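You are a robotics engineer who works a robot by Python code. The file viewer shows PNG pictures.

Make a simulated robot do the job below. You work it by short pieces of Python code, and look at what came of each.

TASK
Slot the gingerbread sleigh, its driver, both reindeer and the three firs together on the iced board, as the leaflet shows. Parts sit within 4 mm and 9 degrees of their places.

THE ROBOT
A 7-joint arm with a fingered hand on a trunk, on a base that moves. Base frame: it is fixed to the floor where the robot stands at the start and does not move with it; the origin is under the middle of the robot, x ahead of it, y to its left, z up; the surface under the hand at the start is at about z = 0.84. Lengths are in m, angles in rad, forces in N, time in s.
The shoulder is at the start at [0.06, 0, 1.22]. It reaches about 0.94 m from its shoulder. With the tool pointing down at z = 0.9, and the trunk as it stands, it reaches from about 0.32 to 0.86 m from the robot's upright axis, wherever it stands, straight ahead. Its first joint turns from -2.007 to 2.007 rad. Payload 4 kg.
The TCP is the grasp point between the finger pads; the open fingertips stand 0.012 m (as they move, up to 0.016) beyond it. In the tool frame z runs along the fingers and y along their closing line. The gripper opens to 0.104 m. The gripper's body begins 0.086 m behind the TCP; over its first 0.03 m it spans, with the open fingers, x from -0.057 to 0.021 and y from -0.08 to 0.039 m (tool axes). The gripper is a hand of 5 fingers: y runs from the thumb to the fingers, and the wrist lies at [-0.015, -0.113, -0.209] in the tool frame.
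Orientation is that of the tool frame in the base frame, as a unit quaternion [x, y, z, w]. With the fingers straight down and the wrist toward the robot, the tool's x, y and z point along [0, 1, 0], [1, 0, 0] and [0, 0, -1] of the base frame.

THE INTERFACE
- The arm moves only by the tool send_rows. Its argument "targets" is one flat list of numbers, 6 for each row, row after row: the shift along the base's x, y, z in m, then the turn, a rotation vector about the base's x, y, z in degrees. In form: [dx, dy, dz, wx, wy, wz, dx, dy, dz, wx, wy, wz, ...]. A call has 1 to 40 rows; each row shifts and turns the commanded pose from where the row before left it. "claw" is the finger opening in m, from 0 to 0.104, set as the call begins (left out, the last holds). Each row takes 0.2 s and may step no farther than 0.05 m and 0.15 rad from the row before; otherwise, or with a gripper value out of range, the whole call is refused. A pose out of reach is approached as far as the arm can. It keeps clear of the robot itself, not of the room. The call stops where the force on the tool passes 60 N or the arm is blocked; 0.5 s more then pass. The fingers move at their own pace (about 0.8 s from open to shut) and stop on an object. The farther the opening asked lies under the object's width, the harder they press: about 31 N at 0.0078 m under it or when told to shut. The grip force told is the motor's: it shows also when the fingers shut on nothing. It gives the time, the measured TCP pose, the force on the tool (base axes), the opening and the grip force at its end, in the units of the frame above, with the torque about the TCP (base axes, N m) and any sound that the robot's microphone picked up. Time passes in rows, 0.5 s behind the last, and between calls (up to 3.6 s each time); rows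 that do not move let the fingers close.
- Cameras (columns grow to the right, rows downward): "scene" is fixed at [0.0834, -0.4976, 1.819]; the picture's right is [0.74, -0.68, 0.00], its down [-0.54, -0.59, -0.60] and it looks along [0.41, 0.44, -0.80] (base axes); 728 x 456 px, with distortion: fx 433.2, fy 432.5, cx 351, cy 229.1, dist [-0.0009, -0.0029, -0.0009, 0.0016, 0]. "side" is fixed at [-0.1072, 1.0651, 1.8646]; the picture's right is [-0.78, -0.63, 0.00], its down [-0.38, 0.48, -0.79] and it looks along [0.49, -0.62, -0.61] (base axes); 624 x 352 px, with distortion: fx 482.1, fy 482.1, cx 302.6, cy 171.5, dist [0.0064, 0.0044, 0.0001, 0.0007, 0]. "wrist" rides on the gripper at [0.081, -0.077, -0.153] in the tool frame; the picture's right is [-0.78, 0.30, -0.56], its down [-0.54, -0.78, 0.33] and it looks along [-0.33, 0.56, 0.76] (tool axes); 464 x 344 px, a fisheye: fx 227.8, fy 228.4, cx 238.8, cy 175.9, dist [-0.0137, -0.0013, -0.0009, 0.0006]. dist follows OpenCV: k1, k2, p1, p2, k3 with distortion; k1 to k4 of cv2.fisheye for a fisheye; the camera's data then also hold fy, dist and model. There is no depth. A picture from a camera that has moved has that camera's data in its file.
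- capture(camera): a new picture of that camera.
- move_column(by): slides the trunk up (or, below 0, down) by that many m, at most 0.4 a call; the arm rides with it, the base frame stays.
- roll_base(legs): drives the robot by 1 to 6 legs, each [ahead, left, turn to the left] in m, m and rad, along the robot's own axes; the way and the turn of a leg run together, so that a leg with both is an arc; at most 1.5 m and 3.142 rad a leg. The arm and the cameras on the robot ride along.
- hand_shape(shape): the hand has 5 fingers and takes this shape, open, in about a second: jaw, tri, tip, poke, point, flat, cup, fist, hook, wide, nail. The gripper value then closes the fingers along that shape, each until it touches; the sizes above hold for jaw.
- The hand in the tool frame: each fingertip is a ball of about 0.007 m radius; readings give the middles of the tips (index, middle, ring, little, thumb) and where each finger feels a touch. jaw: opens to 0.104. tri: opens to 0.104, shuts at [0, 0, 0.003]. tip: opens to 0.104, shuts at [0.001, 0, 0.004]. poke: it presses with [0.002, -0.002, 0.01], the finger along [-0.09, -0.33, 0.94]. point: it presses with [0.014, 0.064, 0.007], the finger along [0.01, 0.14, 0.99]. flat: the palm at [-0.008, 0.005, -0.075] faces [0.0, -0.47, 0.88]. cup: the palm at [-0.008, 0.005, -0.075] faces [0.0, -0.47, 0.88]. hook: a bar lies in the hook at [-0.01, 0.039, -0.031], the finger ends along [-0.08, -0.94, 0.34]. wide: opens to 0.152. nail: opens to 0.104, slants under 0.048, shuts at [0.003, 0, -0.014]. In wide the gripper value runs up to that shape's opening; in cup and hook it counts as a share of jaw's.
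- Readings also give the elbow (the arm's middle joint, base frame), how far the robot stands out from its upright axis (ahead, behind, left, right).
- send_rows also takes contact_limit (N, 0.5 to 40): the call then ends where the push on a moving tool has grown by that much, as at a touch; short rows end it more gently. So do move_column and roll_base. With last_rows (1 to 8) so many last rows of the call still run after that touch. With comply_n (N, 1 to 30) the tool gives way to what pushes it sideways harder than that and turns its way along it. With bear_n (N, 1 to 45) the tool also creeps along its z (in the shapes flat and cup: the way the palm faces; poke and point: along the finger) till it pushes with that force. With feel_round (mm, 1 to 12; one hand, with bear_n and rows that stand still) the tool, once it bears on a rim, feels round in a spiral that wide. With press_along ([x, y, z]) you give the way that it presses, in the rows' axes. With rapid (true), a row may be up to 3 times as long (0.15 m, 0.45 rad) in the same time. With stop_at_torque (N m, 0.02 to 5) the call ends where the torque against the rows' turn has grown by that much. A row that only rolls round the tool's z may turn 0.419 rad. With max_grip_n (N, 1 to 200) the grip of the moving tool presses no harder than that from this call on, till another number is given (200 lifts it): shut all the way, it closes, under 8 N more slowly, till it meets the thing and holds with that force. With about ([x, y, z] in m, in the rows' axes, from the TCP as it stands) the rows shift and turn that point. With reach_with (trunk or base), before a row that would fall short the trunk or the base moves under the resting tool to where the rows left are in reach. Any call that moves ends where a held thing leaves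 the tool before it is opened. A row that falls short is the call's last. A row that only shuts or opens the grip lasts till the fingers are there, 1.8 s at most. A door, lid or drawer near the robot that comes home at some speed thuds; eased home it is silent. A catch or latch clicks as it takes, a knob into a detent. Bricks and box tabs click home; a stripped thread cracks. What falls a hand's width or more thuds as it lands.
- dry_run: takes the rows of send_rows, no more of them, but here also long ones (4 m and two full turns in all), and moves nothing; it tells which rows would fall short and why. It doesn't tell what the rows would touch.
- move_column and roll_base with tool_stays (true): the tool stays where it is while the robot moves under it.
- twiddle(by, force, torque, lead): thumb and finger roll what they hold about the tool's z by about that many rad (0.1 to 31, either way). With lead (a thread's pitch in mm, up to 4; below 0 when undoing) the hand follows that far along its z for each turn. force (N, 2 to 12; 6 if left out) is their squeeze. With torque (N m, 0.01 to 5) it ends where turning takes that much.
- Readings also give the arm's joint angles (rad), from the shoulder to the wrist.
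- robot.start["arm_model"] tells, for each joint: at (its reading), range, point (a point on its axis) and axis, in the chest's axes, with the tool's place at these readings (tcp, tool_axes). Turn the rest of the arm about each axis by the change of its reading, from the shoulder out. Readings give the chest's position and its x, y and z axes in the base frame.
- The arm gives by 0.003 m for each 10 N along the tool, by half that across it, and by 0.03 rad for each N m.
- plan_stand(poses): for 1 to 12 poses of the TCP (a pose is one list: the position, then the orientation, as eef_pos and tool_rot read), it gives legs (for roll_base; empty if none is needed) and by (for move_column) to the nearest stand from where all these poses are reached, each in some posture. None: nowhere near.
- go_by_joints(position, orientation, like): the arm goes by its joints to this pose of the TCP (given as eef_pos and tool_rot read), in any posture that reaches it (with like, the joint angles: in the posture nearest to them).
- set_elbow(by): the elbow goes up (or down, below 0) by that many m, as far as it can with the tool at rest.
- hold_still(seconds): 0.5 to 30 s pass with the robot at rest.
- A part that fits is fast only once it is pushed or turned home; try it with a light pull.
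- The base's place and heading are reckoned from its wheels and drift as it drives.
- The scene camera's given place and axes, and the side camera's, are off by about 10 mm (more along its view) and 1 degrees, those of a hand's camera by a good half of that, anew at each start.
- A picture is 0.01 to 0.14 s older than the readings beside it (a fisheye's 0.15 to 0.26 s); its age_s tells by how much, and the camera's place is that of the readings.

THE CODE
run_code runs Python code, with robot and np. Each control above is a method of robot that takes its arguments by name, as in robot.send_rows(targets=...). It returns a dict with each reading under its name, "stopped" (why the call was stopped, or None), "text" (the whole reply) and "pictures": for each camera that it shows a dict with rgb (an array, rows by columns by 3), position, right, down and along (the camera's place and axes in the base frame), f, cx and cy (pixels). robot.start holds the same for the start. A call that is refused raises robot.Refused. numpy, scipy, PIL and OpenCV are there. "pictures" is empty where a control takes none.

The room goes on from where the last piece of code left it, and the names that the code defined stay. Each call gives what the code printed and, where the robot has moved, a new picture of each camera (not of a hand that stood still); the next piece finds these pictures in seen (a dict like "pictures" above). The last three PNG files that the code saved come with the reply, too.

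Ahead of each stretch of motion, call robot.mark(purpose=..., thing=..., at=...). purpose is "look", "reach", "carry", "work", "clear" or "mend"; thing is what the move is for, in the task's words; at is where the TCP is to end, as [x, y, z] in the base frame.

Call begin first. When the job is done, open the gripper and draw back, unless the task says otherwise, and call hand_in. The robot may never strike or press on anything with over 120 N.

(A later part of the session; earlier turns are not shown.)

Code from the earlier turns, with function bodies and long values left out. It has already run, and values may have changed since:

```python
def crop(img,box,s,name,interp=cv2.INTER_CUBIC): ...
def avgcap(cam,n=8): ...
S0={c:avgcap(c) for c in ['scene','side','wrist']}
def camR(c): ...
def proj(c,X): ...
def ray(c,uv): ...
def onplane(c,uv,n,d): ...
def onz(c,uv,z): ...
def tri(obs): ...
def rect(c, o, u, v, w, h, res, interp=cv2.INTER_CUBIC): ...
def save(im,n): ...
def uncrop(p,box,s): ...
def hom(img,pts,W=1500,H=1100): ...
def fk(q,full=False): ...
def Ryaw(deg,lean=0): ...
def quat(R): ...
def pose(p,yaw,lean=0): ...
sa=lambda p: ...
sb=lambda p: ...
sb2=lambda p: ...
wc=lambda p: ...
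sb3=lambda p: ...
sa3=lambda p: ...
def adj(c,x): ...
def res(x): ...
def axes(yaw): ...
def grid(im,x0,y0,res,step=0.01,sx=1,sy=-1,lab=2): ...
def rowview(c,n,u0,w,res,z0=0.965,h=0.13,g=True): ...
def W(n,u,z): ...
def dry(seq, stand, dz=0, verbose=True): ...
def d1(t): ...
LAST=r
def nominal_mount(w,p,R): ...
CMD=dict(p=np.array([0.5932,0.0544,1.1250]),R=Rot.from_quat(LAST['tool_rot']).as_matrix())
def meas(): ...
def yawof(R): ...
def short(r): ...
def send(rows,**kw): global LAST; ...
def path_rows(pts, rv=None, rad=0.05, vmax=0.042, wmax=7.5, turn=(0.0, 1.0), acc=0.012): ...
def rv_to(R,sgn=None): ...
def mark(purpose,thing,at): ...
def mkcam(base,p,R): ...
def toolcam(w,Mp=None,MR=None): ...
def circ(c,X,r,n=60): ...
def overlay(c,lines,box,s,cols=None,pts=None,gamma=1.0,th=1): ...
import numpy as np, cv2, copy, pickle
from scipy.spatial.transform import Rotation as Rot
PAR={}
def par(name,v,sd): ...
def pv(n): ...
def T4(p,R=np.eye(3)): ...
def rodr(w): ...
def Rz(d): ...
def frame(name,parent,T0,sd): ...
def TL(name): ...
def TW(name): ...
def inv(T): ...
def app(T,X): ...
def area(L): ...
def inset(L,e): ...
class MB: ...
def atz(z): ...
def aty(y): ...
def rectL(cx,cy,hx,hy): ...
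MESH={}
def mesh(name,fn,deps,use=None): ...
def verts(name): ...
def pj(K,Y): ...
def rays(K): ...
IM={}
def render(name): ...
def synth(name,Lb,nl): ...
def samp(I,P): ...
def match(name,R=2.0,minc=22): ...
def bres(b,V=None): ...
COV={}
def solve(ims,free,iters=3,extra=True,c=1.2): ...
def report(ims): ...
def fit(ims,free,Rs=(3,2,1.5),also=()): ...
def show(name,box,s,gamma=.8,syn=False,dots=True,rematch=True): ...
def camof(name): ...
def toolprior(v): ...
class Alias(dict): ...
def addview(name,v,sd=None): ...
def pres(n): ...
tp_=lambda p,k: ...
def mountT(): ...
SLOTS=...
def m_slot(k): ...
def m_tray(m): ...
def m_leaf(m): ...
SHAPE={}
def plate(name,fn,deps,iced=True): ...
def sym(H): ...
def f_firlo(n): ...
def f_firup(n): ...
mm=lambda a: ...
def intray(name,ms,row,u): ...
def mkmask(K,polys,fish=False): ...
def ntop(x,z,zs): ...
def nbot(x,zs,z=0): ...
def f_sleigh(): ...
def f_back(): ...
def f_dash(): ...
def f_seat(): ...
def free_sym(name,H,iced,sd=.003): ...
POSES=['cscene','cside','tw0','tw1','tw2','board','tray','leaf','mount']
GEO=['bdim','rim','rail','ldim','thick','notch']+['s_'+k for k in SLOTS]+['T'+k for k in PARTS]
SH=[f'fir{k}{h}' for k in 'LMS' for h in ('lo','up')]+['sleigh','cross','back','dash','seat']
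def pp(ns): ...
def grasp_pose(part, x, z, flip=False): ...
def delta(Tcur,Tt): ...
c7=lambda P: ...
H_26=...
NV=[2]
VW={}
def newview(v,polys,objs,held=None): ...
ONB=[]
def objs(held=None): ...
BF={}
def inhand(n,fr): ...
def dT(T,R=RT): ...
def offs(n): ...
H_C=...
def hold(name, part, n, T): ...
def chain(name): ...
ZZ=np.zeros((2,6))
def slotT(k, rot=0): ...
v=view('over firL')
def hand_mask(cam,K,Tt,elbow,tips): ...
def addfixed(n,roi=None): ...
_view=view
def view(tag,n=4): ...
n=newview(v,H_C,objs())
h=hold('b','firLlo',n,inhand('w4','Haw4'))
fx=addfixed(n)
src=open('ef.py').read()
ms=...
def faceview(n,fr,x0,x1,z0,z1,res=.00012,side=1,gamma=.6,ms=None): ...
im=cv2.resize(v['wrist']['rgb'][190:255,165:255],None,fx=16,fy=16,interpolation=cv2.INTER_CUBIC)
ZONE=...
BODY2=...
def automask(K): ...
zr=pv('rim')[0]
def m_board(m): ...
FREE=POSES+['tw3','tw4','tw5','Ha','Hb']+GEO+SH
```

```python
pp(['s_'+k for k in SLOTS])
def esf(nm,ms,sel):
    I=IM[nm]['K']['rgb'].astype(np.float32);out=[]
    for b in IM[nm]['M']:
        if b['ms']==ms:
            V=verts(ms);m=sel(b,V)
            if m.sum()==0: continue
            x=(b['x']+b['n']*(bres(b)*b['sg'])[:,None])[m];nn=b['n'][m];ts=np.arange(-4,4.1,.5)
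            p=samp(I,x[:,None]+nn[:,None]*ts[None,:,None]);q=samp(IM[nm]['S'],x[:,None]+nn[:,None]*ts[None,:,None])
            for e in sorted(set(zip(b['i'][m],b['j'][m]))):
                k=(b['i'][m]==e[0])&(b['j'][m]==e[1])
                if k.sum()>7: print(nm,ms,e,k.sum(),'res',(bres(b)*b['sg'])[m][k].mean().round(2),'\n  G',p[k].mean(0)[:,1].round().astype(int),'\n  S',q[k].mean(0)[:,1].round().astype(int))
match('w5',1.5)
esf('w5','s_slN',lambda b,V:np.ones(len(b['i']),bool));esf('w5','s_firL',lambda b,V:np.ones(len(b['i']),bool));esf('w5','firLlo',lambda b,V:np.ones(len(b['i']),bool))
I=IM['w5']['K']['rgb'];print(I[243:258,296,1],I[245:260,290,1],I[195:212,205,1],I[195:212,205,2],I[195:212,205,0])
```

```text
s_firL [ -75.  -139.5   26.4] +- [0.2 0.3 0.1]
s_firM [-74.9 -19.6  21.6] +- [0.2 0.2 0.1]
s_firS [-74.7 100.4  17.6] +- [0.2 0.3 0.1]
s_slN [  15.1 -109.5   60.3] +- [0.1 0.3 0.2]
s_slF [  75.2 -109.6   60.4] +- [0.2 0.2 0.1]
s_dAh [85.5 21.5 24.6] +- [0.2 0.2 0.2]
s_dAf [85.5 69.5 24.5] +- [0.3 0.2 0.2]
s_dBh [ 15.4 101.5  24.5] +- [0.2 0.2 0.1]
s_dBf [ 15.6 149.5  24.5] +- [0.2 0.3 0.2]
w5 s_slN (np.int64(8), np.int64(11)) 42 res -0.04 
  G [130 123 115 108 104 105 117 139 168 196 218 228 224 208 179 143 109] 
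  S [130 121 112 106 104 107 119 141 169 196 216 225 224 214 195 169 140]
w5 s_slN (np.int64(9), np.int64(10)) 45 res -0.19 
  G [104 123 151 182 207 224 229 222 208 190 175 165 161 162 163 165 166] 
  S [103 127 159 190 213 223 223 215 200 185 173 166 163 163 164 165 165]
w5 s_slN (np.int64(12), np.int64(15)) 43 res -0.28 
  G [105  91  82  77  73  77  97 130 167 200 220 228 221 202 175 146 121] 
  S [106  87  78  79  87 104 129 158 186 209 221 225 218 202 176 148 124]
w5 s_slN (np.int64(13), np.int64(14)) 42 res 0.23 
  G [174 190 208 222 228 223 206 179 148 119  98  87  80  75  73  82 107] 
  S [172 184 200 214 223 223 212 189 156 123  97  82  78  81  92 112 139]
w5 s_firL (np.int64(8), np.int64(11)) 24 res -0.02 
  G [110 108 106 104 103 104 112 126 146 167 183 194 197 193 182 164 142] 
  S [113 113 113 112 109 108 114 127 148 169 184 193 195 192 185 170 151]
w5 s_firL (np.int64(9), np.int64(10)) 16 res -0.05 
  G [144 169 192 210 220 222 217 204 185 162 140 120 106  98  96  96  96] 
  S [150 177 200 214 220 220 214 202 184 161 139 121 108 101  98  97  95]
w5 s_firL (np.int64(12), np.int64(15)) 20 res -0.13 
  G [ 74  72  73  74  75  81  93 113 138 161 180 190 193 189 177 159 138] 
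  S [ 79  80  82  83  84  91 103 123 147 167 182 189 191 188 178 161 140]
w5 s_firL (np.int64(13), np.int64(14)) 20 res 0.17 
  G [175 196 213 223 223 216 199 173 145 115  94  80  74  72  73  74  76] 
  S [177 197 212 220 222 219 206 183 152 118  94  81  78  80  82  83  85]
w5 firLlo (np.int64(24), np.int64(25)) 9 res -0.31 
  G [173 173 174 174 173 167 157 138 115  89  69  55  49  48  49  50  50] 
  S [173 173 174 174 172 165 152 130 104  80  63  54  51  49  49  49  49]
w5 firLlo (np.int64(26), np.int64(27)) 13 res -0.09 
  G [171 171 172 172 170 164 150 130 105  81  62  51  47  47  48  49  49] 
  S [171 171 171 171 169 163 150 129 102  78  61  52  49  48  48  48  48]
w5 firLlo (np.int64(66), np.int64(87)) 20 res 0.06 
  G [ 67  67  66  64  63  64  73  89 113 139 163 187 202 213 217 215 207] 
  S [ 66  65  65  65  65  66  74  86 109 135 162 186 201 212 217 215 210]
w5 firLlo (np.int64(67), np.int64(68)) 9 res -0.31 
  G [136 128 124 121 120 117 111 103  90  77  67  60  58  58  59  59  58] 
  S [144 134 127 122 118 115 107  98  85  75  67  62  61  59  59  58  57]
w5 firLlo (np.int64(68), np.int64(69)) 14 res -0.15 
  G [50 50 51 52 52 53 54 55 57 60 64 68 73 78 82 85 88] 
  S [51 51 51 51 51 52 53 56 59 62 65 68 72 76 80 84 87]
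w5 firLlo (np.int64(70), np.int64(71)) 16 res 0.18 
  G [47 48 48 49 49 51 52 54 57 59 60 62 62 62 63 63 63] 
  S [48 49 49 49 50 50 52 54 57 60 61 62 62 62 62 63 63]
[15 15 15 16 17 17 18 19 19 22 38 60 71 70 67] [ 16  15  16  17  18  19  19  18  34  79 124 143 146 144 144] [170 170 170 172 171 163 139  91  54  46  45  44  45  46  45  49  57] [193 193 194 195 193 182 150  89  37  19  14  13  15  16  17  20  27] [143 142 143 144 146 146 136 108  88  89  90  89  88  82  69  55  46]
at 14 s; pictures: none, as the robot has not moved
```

```python
DES=dict(firL=(-75,-140),firM=(-75,-20),firS=(-75,100),slN=(15,-110),slF=(75,-110),dAh=(85,21),dAf=(85,69),dBh=(15,101),dBf=(15,149))
for k,(x,y) in DES.items(): PAR['s_'+k]['mu'][:2]=[x*1e-3,y*1e-3];PAR['s_'+k]['sd'][:2]=.0002
PAR['rim']['mu'][1:]=[.00415,.0048];PAR['rim']['sd'][1:]=[.00002,.0002]
solve(list(IM),FREE);fit([n]+fx,FREE,Rs=(1.5,),also=[k for k in IM if k not in [n]+fx])
pp(['board','rim']+['s_'+k for k in SLOTS])
print('held',dT(inhand(n,h)),'part in slot',dT(inv(slotT('firL'))@TW(h),np.eye(3)))
def toolfor(n,h,Tpart): return Tpart@inv(inhand(n,h))
def up(T,dz): T=T.copy();T[2,3]+=dz;return T
goal=toolfor(n,h,up(slotT('firL'),.014+.0035));dp,dw=delta(TW('t'+n),goal);print(dp*1e3,dw)
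c=CMD['p'].copy()
rows=path_rows([c+dp],dw,vmax=.012,acc=.005,wmax=2.5);print(len(rows))
send(np.vstack([rows,ZZ]))
v=view('just over firL')
def newview(v,objs_):
    NV[0]+=1;n='w%d'%NV[0];addview(n,v);VW[n]=v;v['cmd']=T4(CMD['p'],CMD['R']);v['name']=n
    IM[n]=dict(K=v['wrist'],cam='c'+n,objs=objs_,blur=.85,mask=automask(v['wrist']));return n
Hprev=inhand(n,h)
n=newview(v,objs());fit([n],['t'+n],Rs=(3,));h=hold('c','firLlo',n,Hprev);fx=addfixed(n)
fit([n]+fx,['t'+n,'Hc'],Rs=(3,2,1.5));report([n]+fx);pp(['t'+n,'Hc'])
print('held',dT(inhand(n,h)),'true-cmd',offs(n),'\npart in slot',dT(inv(slotT('firL'))@TW(h),np.eye(3)))
save(show(n,(160,180,270,260),12,gamma=.7),'a.png')
```

```text
board [-0.8  2.4 -0.3  0.   1.1 -0.5] +- [1.  0.6 0.9 1.3 1.4 2.2]
rim [14.   4.1  4.8] +- [0. 0. 0.]
s_firL [ -75.1 -139.9   26.5] +- [0.1 0.1 0.1]
s_firM [-75.1 -20.   21.7] +- [0.1 0.1 0.1]
s_firS [-75.  100.   17.7] +- [0.1 0.1 0.1]
s_slN [  14.9 -109.9   60.4] +- [0.1 0.1 0.1]
s_slF [  75.  -110.    60.5] +- [0.1 0.1 0.1]
s_dAh [85.2 21.1 24.7] +- [0.1 0.1 0.2]
s_dAf [85.1 69.1 24.7] +- [0.1 0.1 0.2]
s_dBh [ 15.1 101.1  24.6] +- [0.1 0.1 0.1]
s_dBf [ 15.2 149.   24.6] +- [0.1 0.1 0.2]
held (array([-2.19,  3.59, 80.89]), array([-5.37, -2.04,  1.94])) part in slot (array([-5.38, -4.18, 43.39]), array([-5.32,  2.2 , -2.3 ]))
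[  3.45934634   1.97730427 -25.88226083] [2.68052667 5.09786948 2.29534918]
4
t 15.2 stop None p [0.61   0.2703 0.9501] meas-cmd mm [-1.2 -0.1 -0.1] deg [ 0.27 -0.15 -0.1 ] F [0.3, -0.6, -0.6] T [0.03, 0.0, 0.01] gap 0.0011 grip 5.3
    mean force: [-0.08, 0.51, -0.48]
    fingertips: [[0.0081, 0.0057, 0.0044], [-0.0083, 0.0041, 0.0032], [-0.0249, -0.0052, -0.0634], [-0.0373, -0.0056, -0.0696], [-0.0004, -0.0076, 0.0018]]
    touch: [[0.0075, -0.0007, 0.005], [-0.0089, -0.001, 0.004], -, -, [-0.0021, -0.0077, 0.003]]
    joint angles: [-0.693, 0.696, -0.25, 2.072, 0.33, -0.141, 0.138]
    joints allow a turn about the tool's z of: [3.316, -4.014]
w6 board:297/0.14 tray:49/0.34 leaf:224/0.17 s_firL:50/0.23 s_firM:102/0.11 s_firS:66/0.19 s_slN:153/0.20 s_slF:174/0.25 s_dAh:70/0.14 s_dAf:69/0.13 s_dBh:83/0.11 s_dBf:77/0.07 TfirSlo:21/0.23 TslA:6/1.03 Tdash:65/0.26 Hcw6:155/0.35
w6scene board:129/0.09 tray:1451/0.15 leaf:201/0.16 s_firL:17/0.22 s_firM:26/0.09 s_firS:2/0.22 s_slN:47/0.11 s_slF:63/0.10 TfirLup:93/0.25 TfirMup:61/0.17 TfirMlo:65/0.31 TfirSlo:29/0.44 TfirSup:54/0.16 TslA:88/0.22 TslB:95/0.20 Tback:86/0.13 Tdash:51/0.16 Tseat:43/0.28 Hcw6:42/0.43
w6side board:174/0.24 tray:283/0.12 leaf:185/0.13 s_firL:19/0.19 s_firM:32/0.11 s_firS:30/0.10 s_slN:74/0.08 s_slF:74/0.10 s_dAh:32/0.06 s_dAf:32/0.13 s_dBh:35/0.14 s_dBf:33/0.11 TfirMup:3/0.10 TfirMlo:40/0.82 TfirSlo:27/0.49 TslA:56/0.24 TslB:31/0.22 Tdash:43/0.19 Hcw6:49/0.43
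tw6 [-0.3 -0.6  0.5  1.   0.7 -0.8] +- [0.1 0.  0.1 0.4 0.3 0.2]
Hc [ 0.3  1.  -1.2  9.3 -8.1 10.7] +- [0.2 0.1 0.5 1.5 2.8 2.2]
held (array([-1.88,  2.68, 82.15]), array([-4.83, -1.59,  1.31])) true-cmd (array([-1.61, -0.96, -0.14]), array([ 0.29, -0.06, -0.03])) 
part in slot (array([ 1.01,  0.34, 16.18]), array([ 0.34, -0.79,  0.6 ]))
at 15 s; pictures: scene, wrist, side, a.png
```

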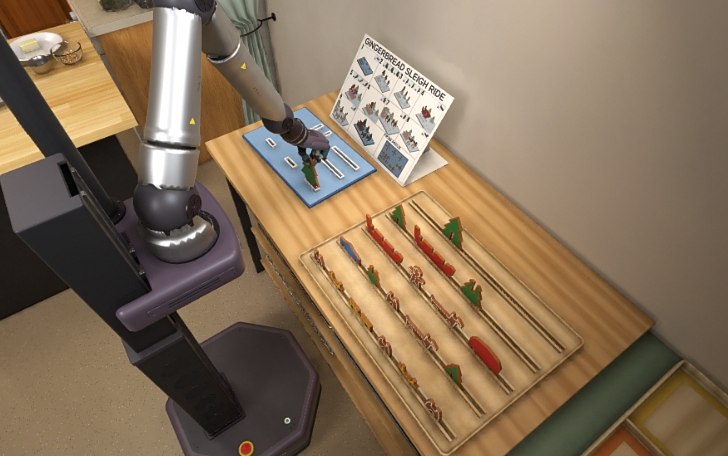

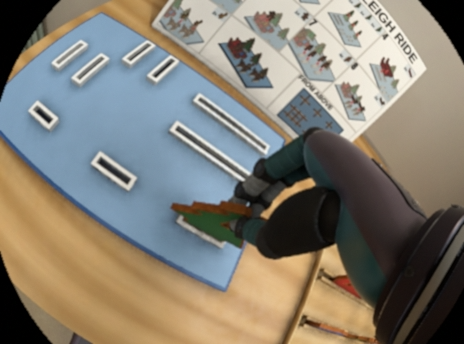

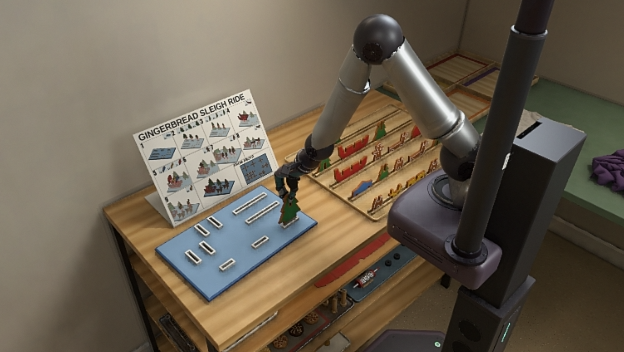

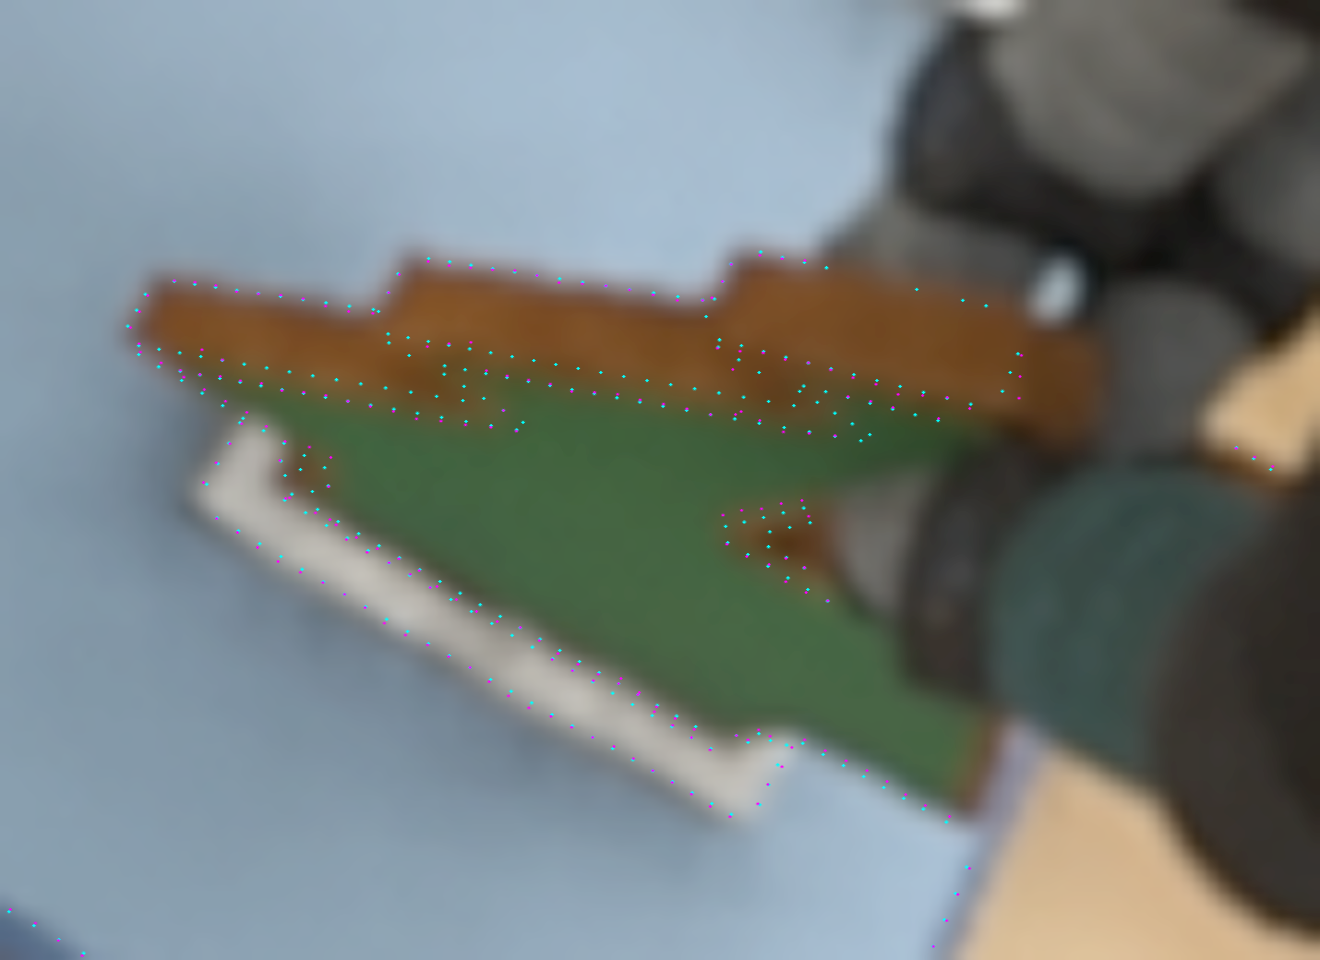

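```python
goal=toolfor(n,h,up(slotT('firL')@T4([-.00015,-.00015,0]),.016));dp,dw=delta(TW('t'+n),goal);print(dp*1e3,dw)
rows=[np.r_[dp,dw],np.zeros(6)]+[[0,0,-.001,0,0,0]]*5+[[0,0,-.002,0,0,0]]*4+[[0,0,-.001,0,0,0]]*6
r=send(rows,contact_limit=2.5)
v=view('in firL')
crop(v['wrist']['rgb'],(160,180,270,260),12,'c.png',cv2.INTER_CUBIC)
```

```text
[-0.02569965 -0.06742647 -0.14424168] [-0.82120851 -0.26456885 -0.59543679]
t 18.0 stop stopped in row 11: the force on the tool changed by as much as was asked; the commanded pose now lies on the row's line, as far along as the tool got p [0.6099 0.2709 0.9416] meas-cmd mm [-1.3  0.5 -8.6] deg [-0.73 -0.44 -0.54] F [-0.4, 0.5, -0.3] T [0.02, 0.03, -0.03] gap 0.0007 grip 6.1
    fingertips: [[0.008, 0.0055, 0.0031], [-0.0083, 0.0041, 0.0032], [-0.025, -0.004, -0.0644], [-0.0373, -0.0056, -0.0696], [-0.0003, -0.0053, 0.0022]]
    touch: [[0.0062, -0.0011, 0.0037], [-0.0084, -0.001, 0.0038], -, -, [-0.0027, -0.0065, 0.0048]]
    joint angles: [-0.74, 0.73, -0.284, 2.065, 0.358, -0.154, 0.145]
    joints allow a turn about the tool's z of: [3.316, -4.014]
    stopped in row 11: the force on the tool changed by as much as was asked; the commanded pose now lies on the row's line, as far along as the tool got
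at 18 s; pictures: scene, wrist, side, c.png
```

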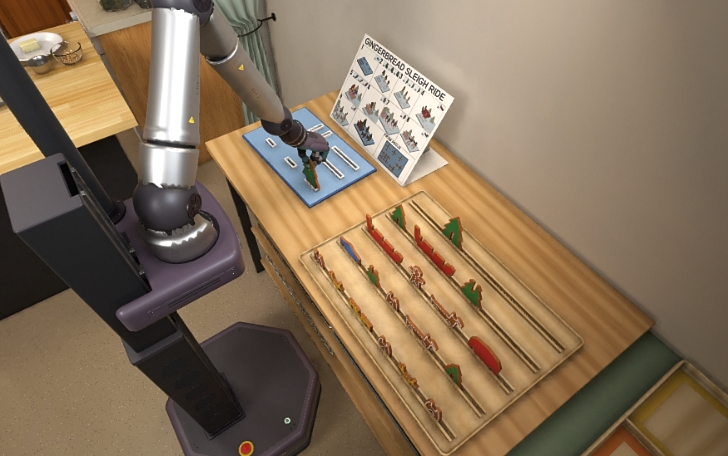

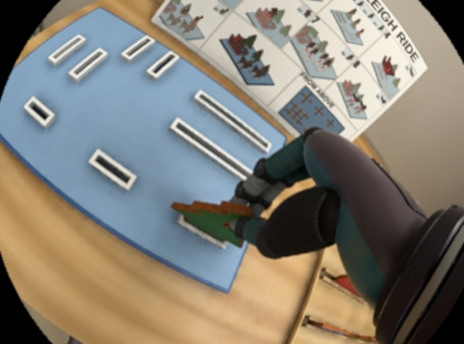

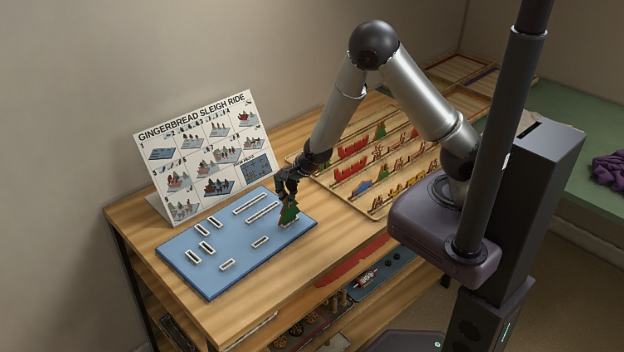

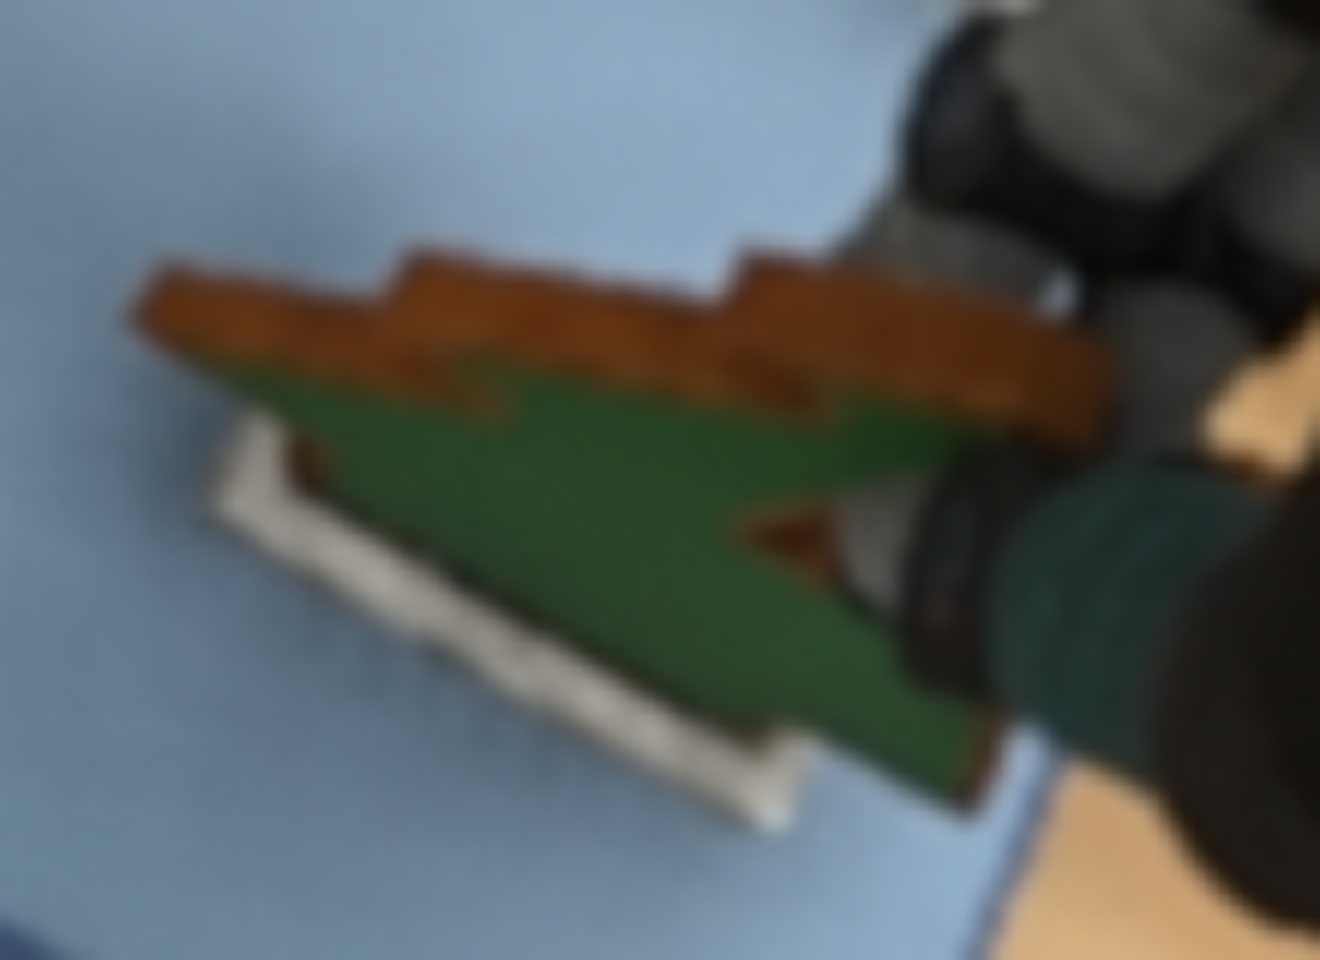

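```python
import re
def fixcmd(rows,dzoff=0.0):
    k=int(re.search(r'row (\d+)',LAST['stopped']).group(1))
    for w in np.array(rows,float).reshape(-1,6)[:k]:
        CMD['p']=CMD['p']+w[:3];CMD['R']=Rot.from_rotvec(np.radians(w[3:])).as_matrix()@CMD['R']
    CMD['p'][2]=LAST['eef_pos'][2]-dzoff
fixcmd(rows,-0.0001)
HN=[0]
def measure(part,H0,target,v,Rs=(3,2,1.5),sd=None,fixed=True):
    n=newview(v,objs());HN[0]+=1;nm='h%d'%HN[0];h=hold(nm,part,n,H0)
    if sd is not None: PAR['H'+nm]['sd'][:]=sd
    fit([n],['t'+n],Rs=(3,));fx=addfixed(n) if fixed else []
    fit([n]+fx,['t'+n,'H'+nm],Rs=Rs)
    for k in [n]+fx: print(k,[(b['ms'],len(b['f']),round(float(np.median(np.abs(bres(b)*b['sg']))*1.48),2)) for b in IM[k]['M'] if b['fr']==h or (k==n and b['fr']!='leaf')])
    print('held',dT(inhand(n,h)),'+-',(COV['H'+nm]*1e3).round(1),'true-cmd',offs(n))
    print('tips in part',(app(inv(inhand(n,h)),v['tips'][[0,1,4]])*1e3).round(1).tolist())
    if target is not None: print('part in target',dT(inv(target)@TW(h),np.eye(3)))
    return n,h,fx
n,h,fx=measure('firLlo',inhand(n,h),slotT('firL'),v)
save(show(n,(160,180,270,260),12,gamma=.7),'a.png')
save(np.hstack([show(fx[0],(285,140,345,205),12),show(fx[1],(260,170,320,235),12)]),'b.png')
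```

```text
w7 [('board', 297, 0.16), ('tray', 42, 0.33), ('s_firL', 29, 0.25), ('s_firM', 107, 0.14), ('s_firS', 70, 0.11), ('s_slN', 157, 0.21), ('s_slF', 186, 0.19), ('s_dAh', 71, 0.11), ('s_dAf', 72, 0.09), ('s_dBh', 86, 0.11), ('s_dBf', 81, 0.1), ('firSlo', 20, 0.28), ('sleigh', 4, 0.89), ('dash', 66, 0.31), ('firLlo', 154, 0.35)]
w7scene [('firLlo', 47, 0.23)]
w7side [('firLlo', 46, 0.24)]
held (array([-1.09,  2.59, 80.32]), array([-5.22, -1.13,  1.74])) +- [0.2 0.1 0.4 1.5 2.4 2.7] true-cmd (array([-0.82,  0.32, -0.17]), array([ 0.05, -0.11,  0.07]))
tips in part [[7.8, -9.7, 76.8], [-8.6, -8.8, 76.5], [-0.9, 0.7, 78.5]]
part in target (array([ 1.59, -0.94,  9.45]), array([-0.44, -0.21, -0.35]))
at 18 s; pictures: a.png, b.png
```

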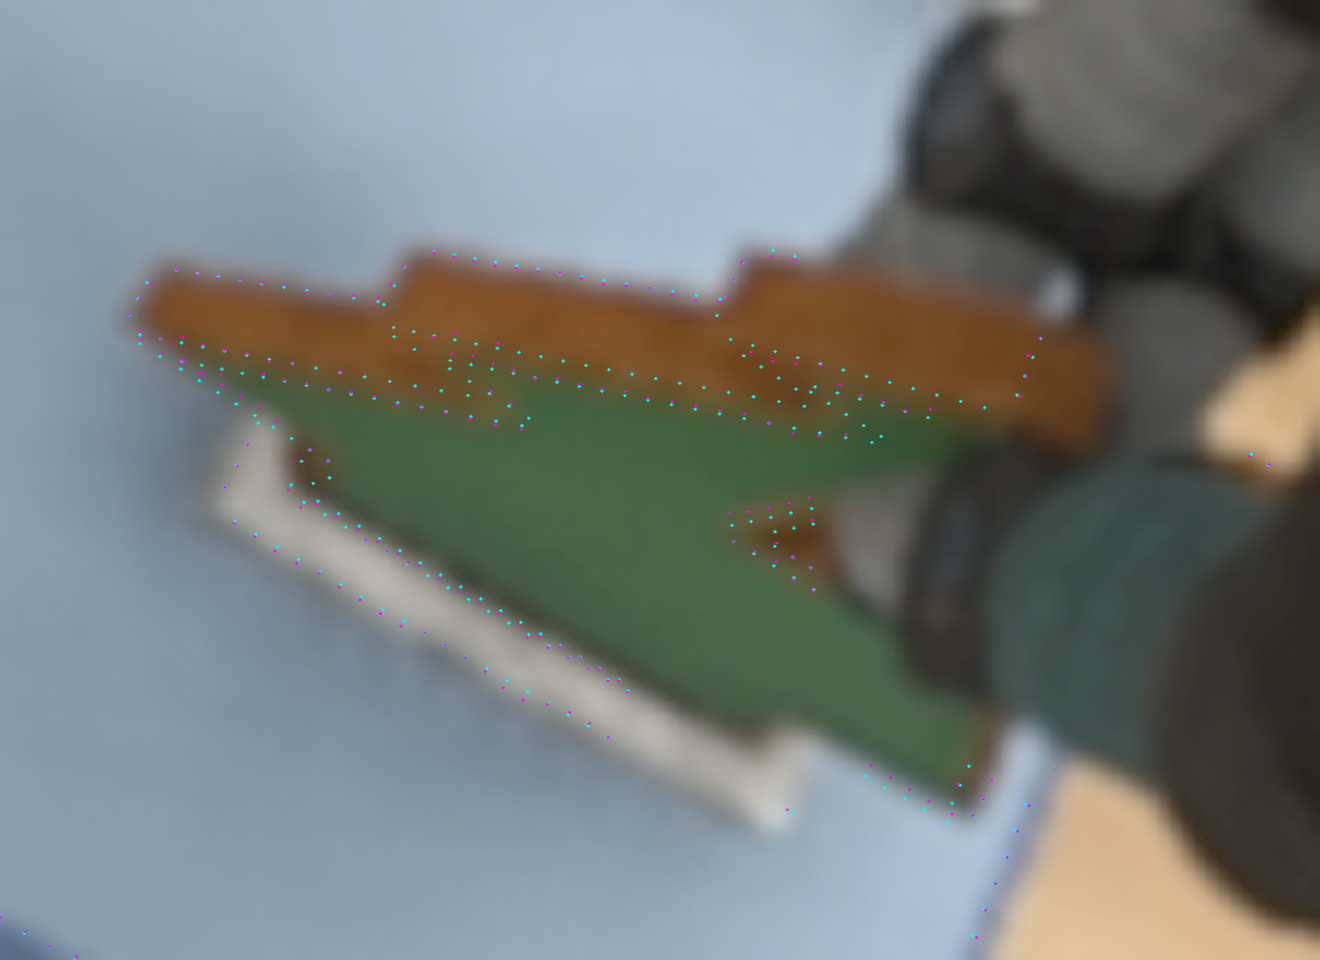

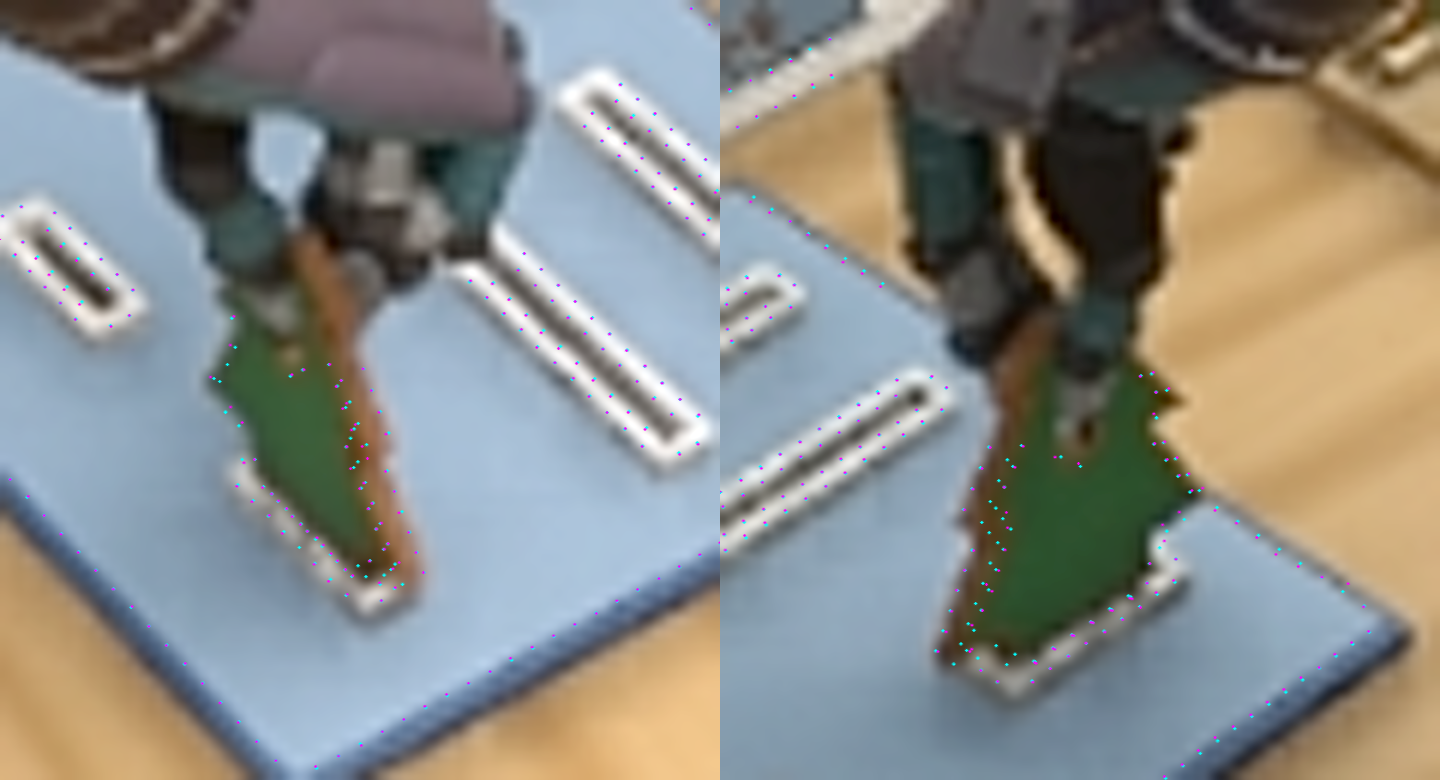

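```python
T=slotT('firL');dp=T[:3,:3]@np.array([-.0012,.0007,0])
rows=[np.r_[dp,0,0,0]]+[[0,0,-.0015,0,0,0]]*3+[[0,0,-.001,0,0,0]]*8
r=send(rows,contact_limit=3.5)
if r['stopped']: fixcmd(rows,-0.0001)
v=view('in firL')
n,h,fx=measure('firLlo',inhand(n,h),slotT('firL'),v)
save(show(n,(160,180,270,260),12,gamma=.7),'a.png')
```

```text
t 21.2 stop stopped in row 12: the force on the tool changed by as much as was asked; the commanded pose now lies on the row's line, as far along as the tool got p [0.61   0.2696 0.9313] meas-cmd mm [ -1.2  -0.8 -10.4] deg [ 0.09 -0.18  0.05] F [0.4, -0.4, 0.8] T [0.02, 0.0, 0.01] gap 0.0001 grip 7.1
    fingertips: [[0.008, 0.0055, 0.0031], [-0.0095, 0.0041, 0.0045], [-0.025, -0.004, -0.0644], [-0.0373, -0.0056, -0.0696], [-0.0003, -0.0053, 0.0022]]
    touch: [[0.0082, 0.0004, 0.004], [-0.0088, -0.0014, 0.0041], -, -, [-0.0012, -0.0074, 0.004]]
    joint angles: [-0.719, 0.756, -0.262, 2.061, 0.349, -0.182, 0.148]
    joints allow a turn about the tool's z of: [3.316, -4.014]
    stopped in row 12: the force on the tool changed by as much as was asked; the commanded pose now lies on the row's line, as far along as the tool got
w8 [('board', 290, 0.16), ('tray', 36, 0.3), ('s_firL', 37, 0.15), ('s_firM', 111, 0.14), ('s_firS', 70, 0.15), ('s_slN', 158, 0.18), ('s_slF', 181, 0.25), ('s_dAh', 72, 0.13), ('s_dAf', 72, 0.1), ('s_dBh', 88, 0.08), ('s_dBf', 81, 0.1), ('firSlo', 16, 0.19), ('sleigh', 1, 0.89), ('dash', 58, 0.23), ('firLlo', 117, 0.23)]
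w8scene [('firLlo', 36, 0.25)]
w8side [('firLlo', 42, 0.15)]
held (array([-1.68,  3.47, 78.41]), array([-6.23, -2.11,  1.95])) +- [0.2 0.2 0.6 2.3 3.4 3.9] true-cmd (array([-0.97, -0.39,  0.42]), array([ 0.04, -0.11,  0.07]))
tips in part [[7.1, -9.9, 75.0], [-10.4, -8.9, 73.1], [-1.6, 0.4, 76.7]]
part in target (array([-0.94, -1.23,  1.55]), array([-1.47,  0.77, -0.53]))
at 21 s; pictures: scene, wrist, side, a.png
```

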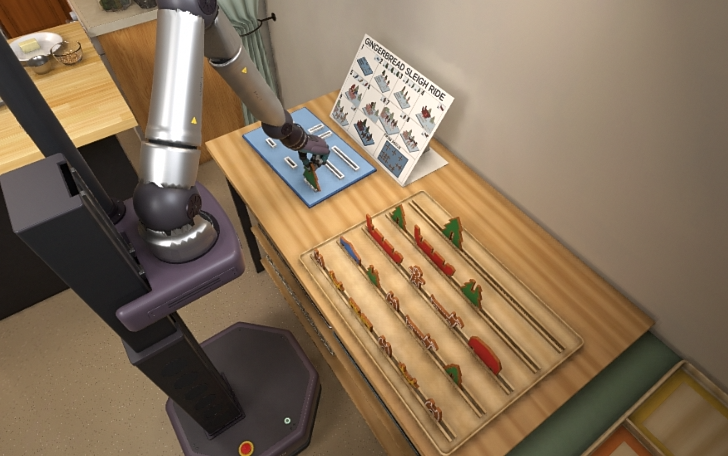

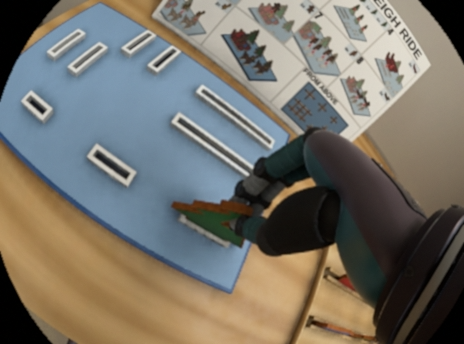

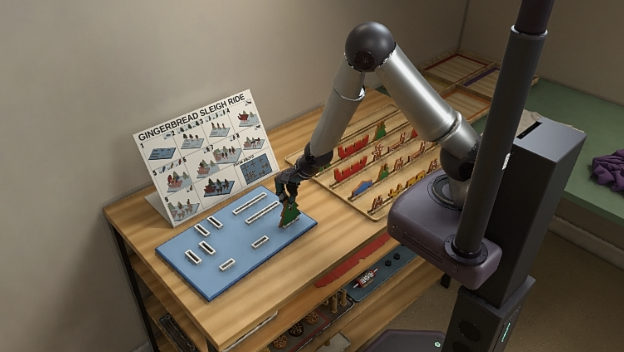

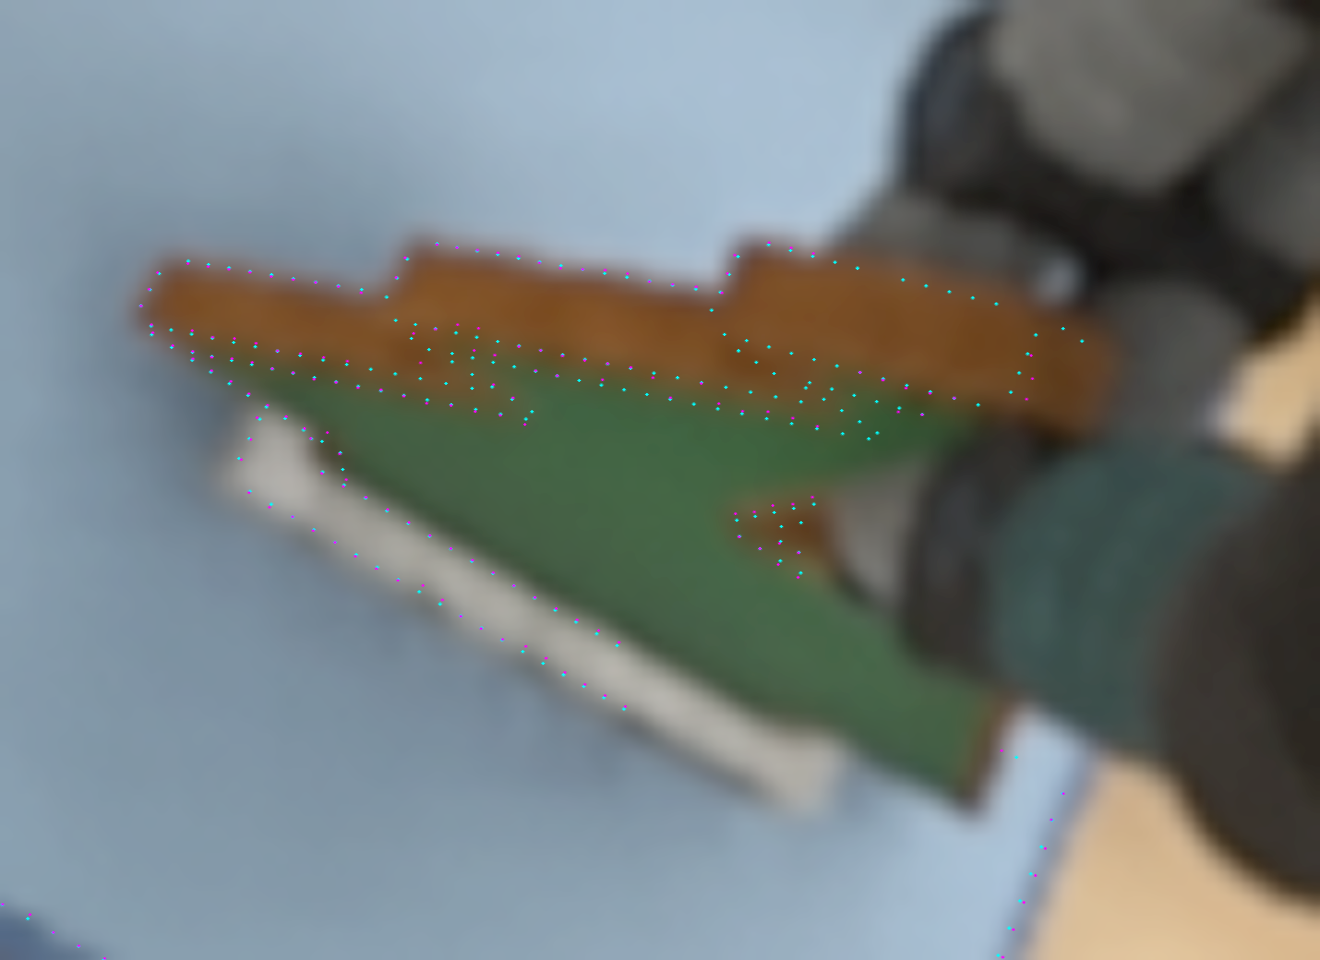

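```python
mark('clear','large fir, lower half',CMD['p'])
send(np.zeros((3,6)),claw=0.026)
v=view('released firL')
crop(v['wrist']['rgb'],(130,130,330,300),7,'c.png',cv2.INTER_CUBIC)
```

```text
t 22.8 stop None p [0.6086 0.2686 0.9318] meas-cmd mm [-1.8 -0.6  0.4] deg [ 0.09 -0.18  0.05] F [0.9, -0.1, -0.4] T [-0.02, -0.02, 0.03] gap 0.0255 grip 0.0
    mean force: [0.23, -0.16, 0.49]
    fingertips: [[0.0075, 0.0205, 0.0038], [-0.0077, 0.0204, 0.0029], [-0.025, -0.0067, -0.0553], [-0.0363, -0.0074, -0.0622], [-0.0004, -0.0214, 0.0032]]
    joint angles: [-0.719, 0.756, -0.26, 2.065, 0.351, -0.185, 0.15]
    joints allow a turn about the tool's z of: [3.316, -4.014]
at 24 s; pictures: scene, wrist, side, c.png
```

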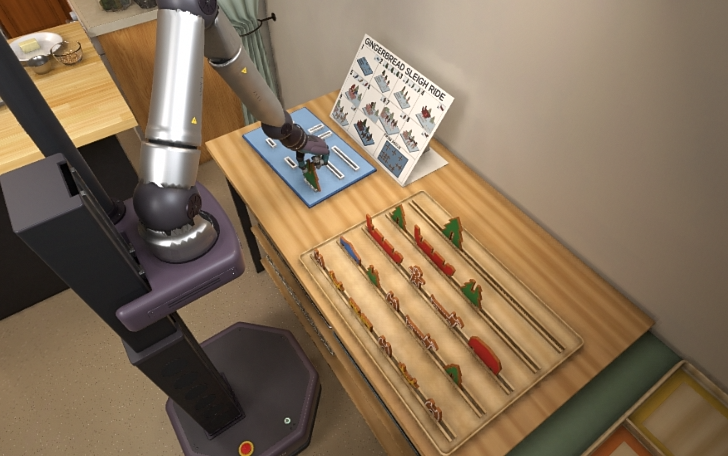

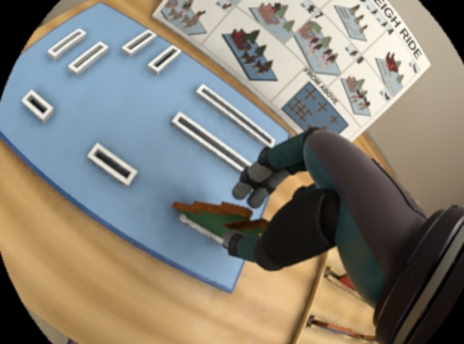

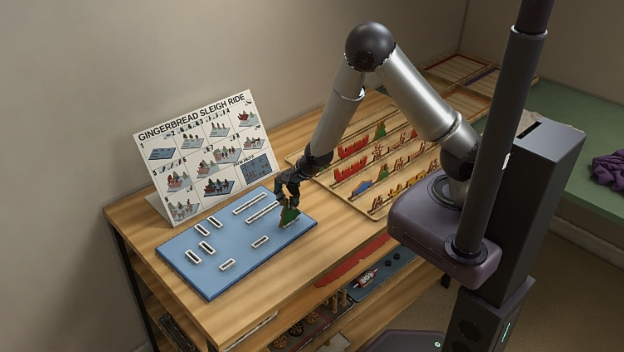

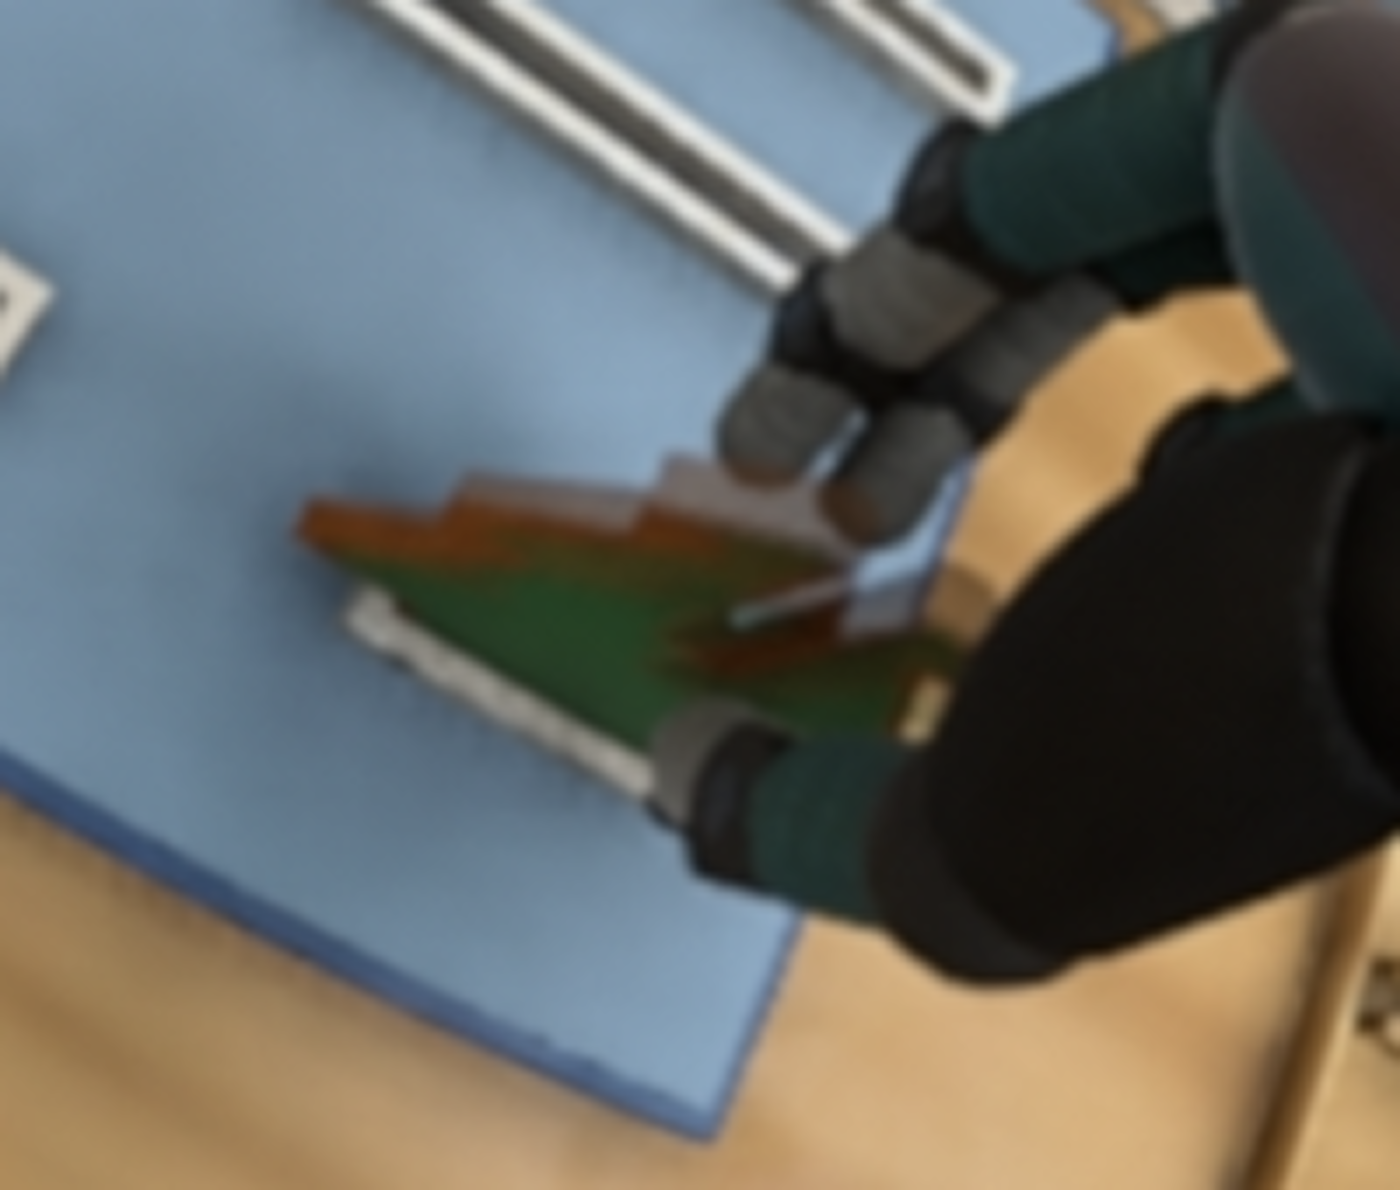

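```python
ZC=cv2.dilate(1-mkmask(S0['wrist'],H_C),np.ones((7,7)));ZO=cv2.dilate(1-mkmask(S0['wrist'],H_26+[c7([[700,440],[720,490],[860,560],[910,560],[900,400]])]),np.ones((5,5)))
def automask(K,gap=0.0):
    I=cv2.GaussianBlur(K['rgb'].astype(np.float32),(0,0),.6);mx=I.max(2);ch=mx-I.min(2);hue=cv2.cvtColor(I/255,cv2.COLOR_RGB2HSV)[...,0]
    z=ZC if gap<.015 else (ZO if gap<.03 else 1-mkmask(K,[ZONE]))
    hd=(((ch<.30*mx)&(mx<150))|((hue>140)&(hue<205)&(mx<125))|((mx<70)&(ch<22)&((hue<70)|(hue>140))))&(z>0)
    hd=cv2.morphologyEx(hd.astype(np.uint8),cv2.MORPH_OPEN,np.ones((3,3)));hd|=1-mkmask(K,[BODY2])
    hd=cv2.morphologyEx(hd,cv2.MORPH_CLOSE,np.ones((3,3)))
    nl,lb=cv2.connectedComponents(hd);keep=[l for l in range(1,nl) if (lb==l).sum()>40];hd=np.isin(lb,keep).astype(np.uint8)
    hd=cv2.dilate(hd,cv2.getStructuringElement(cv2.MORPH_ELLIPSE,(5,5)))
    return mkmask(K,[],True)*(1-hd)
def newview(v,objs_):
    NV[0]+=1;n='w%d'%NV[0];addview(n,v);VW[n]=v;v['cmd']=T4(CMD['p'],CMD['R']);v['name']=n
    IM[n]=dict(K=v['wrist'],cam='c'+n,objs=objs_,blur=.85,mask=automask(v['wrist'],v['gap']));return n
for k in ('w6','w7','w8'): IM[k]['mask']=automask(IM[k]['K'])
def onboard(part,T,sd=[.001,.0007,.001,.01,.005,.015]):
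    frame('B'+part,'board',inv(TW('board'))@T,sd);BF[part]='B'+part
    if part not in ONB: ONB.append(part)
v=view('released firL, rest')
onboard('firLlo',up(slotT('firL'),.001))
n=newview(v,objs());fx=addfixed(n);fit([n]+fx,['t'+n,'BfirLlo'],Rs=(3,2,1.5));report([n]);pp(['BfirLlo'])
save(show(n,(130,130,330,300),7,gamma=.7),'a.png')
print('true-cmd',offs(n))
Tcur=TW('t'+n);G=grasp_pose('firMlo',0,.041);hov=up(G,.068);dp,dw=delta(Tcur,hov);c=CMD['p'].copy()
mark('reach','medium fir, lower half',G[:3,3])
rows=path_rows([c+[0,0,.085],np.r_[(c+dp)[:2],c[2]+.085],c+dp],dw,rad=[.045,.06],acc=.012,turn=(.1,.8));print(len(rows),hov[:3,3])
send(np.vstack([rows,ZZ]))
v=view('hover firM lo')
```

```text
w9 board:282/0.19 tray:31/0.25 leaf:232/0.20 s_firL:41/0.15 s_firM:111/0.14 s_firS:70/0.12 s_slN:165/0.20 s_slF:170/0.23 s_dAh:71/0.09 s_dAf:72/0.14 s_dBh:88/0.14 s_dBf:81/0.09 TfirSlo:15/0.19 TslA:1/0.80 Tdash:62/0.27 BfirLlo:187/0.35
BfirLlo [-1.1 -0.7 -0.2 -1.2  8.2 -6. ] +- [0.2 0.2 0.4 2.  2.5 2.9]
true-cmd (array([-1.86, -0.17, -0.09]), array([ 0.05, -0.16,  0.07]))
20 [ 0.64653314 -0.29746827  0.95693215]
t 29.2 stop None p [ 0.6473 -0.2978  0.9562] meas-cmd mm [-1.1 -0.5 -0.8] deg [ 0.37 -0.02  0.2 ] F [0.0, 0.7, -0.9] T [0.02, 0.04, -0.04] gap 0.0254 grip 0.0
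    mean force: [0.05, 0.11, -0.15]
    fingertips: [[0.0075, 0.0205, 0.0038], [-0.0077, 0.0204, 0.0029], [-0.025, -0.0067, -0.0553], [-0.0363, -0.0074, -0.0622], [-0.0004, -0.0214, 0.0032]]
    joint angles: [1.14, 1.14, 0.688, 1.307, -0.305, 0.38, -0.667]
    joints allow a turn about the tool's z of: [2.793, -1.222]
at 29 s; pictures: scene, wrist, side, a.png
```

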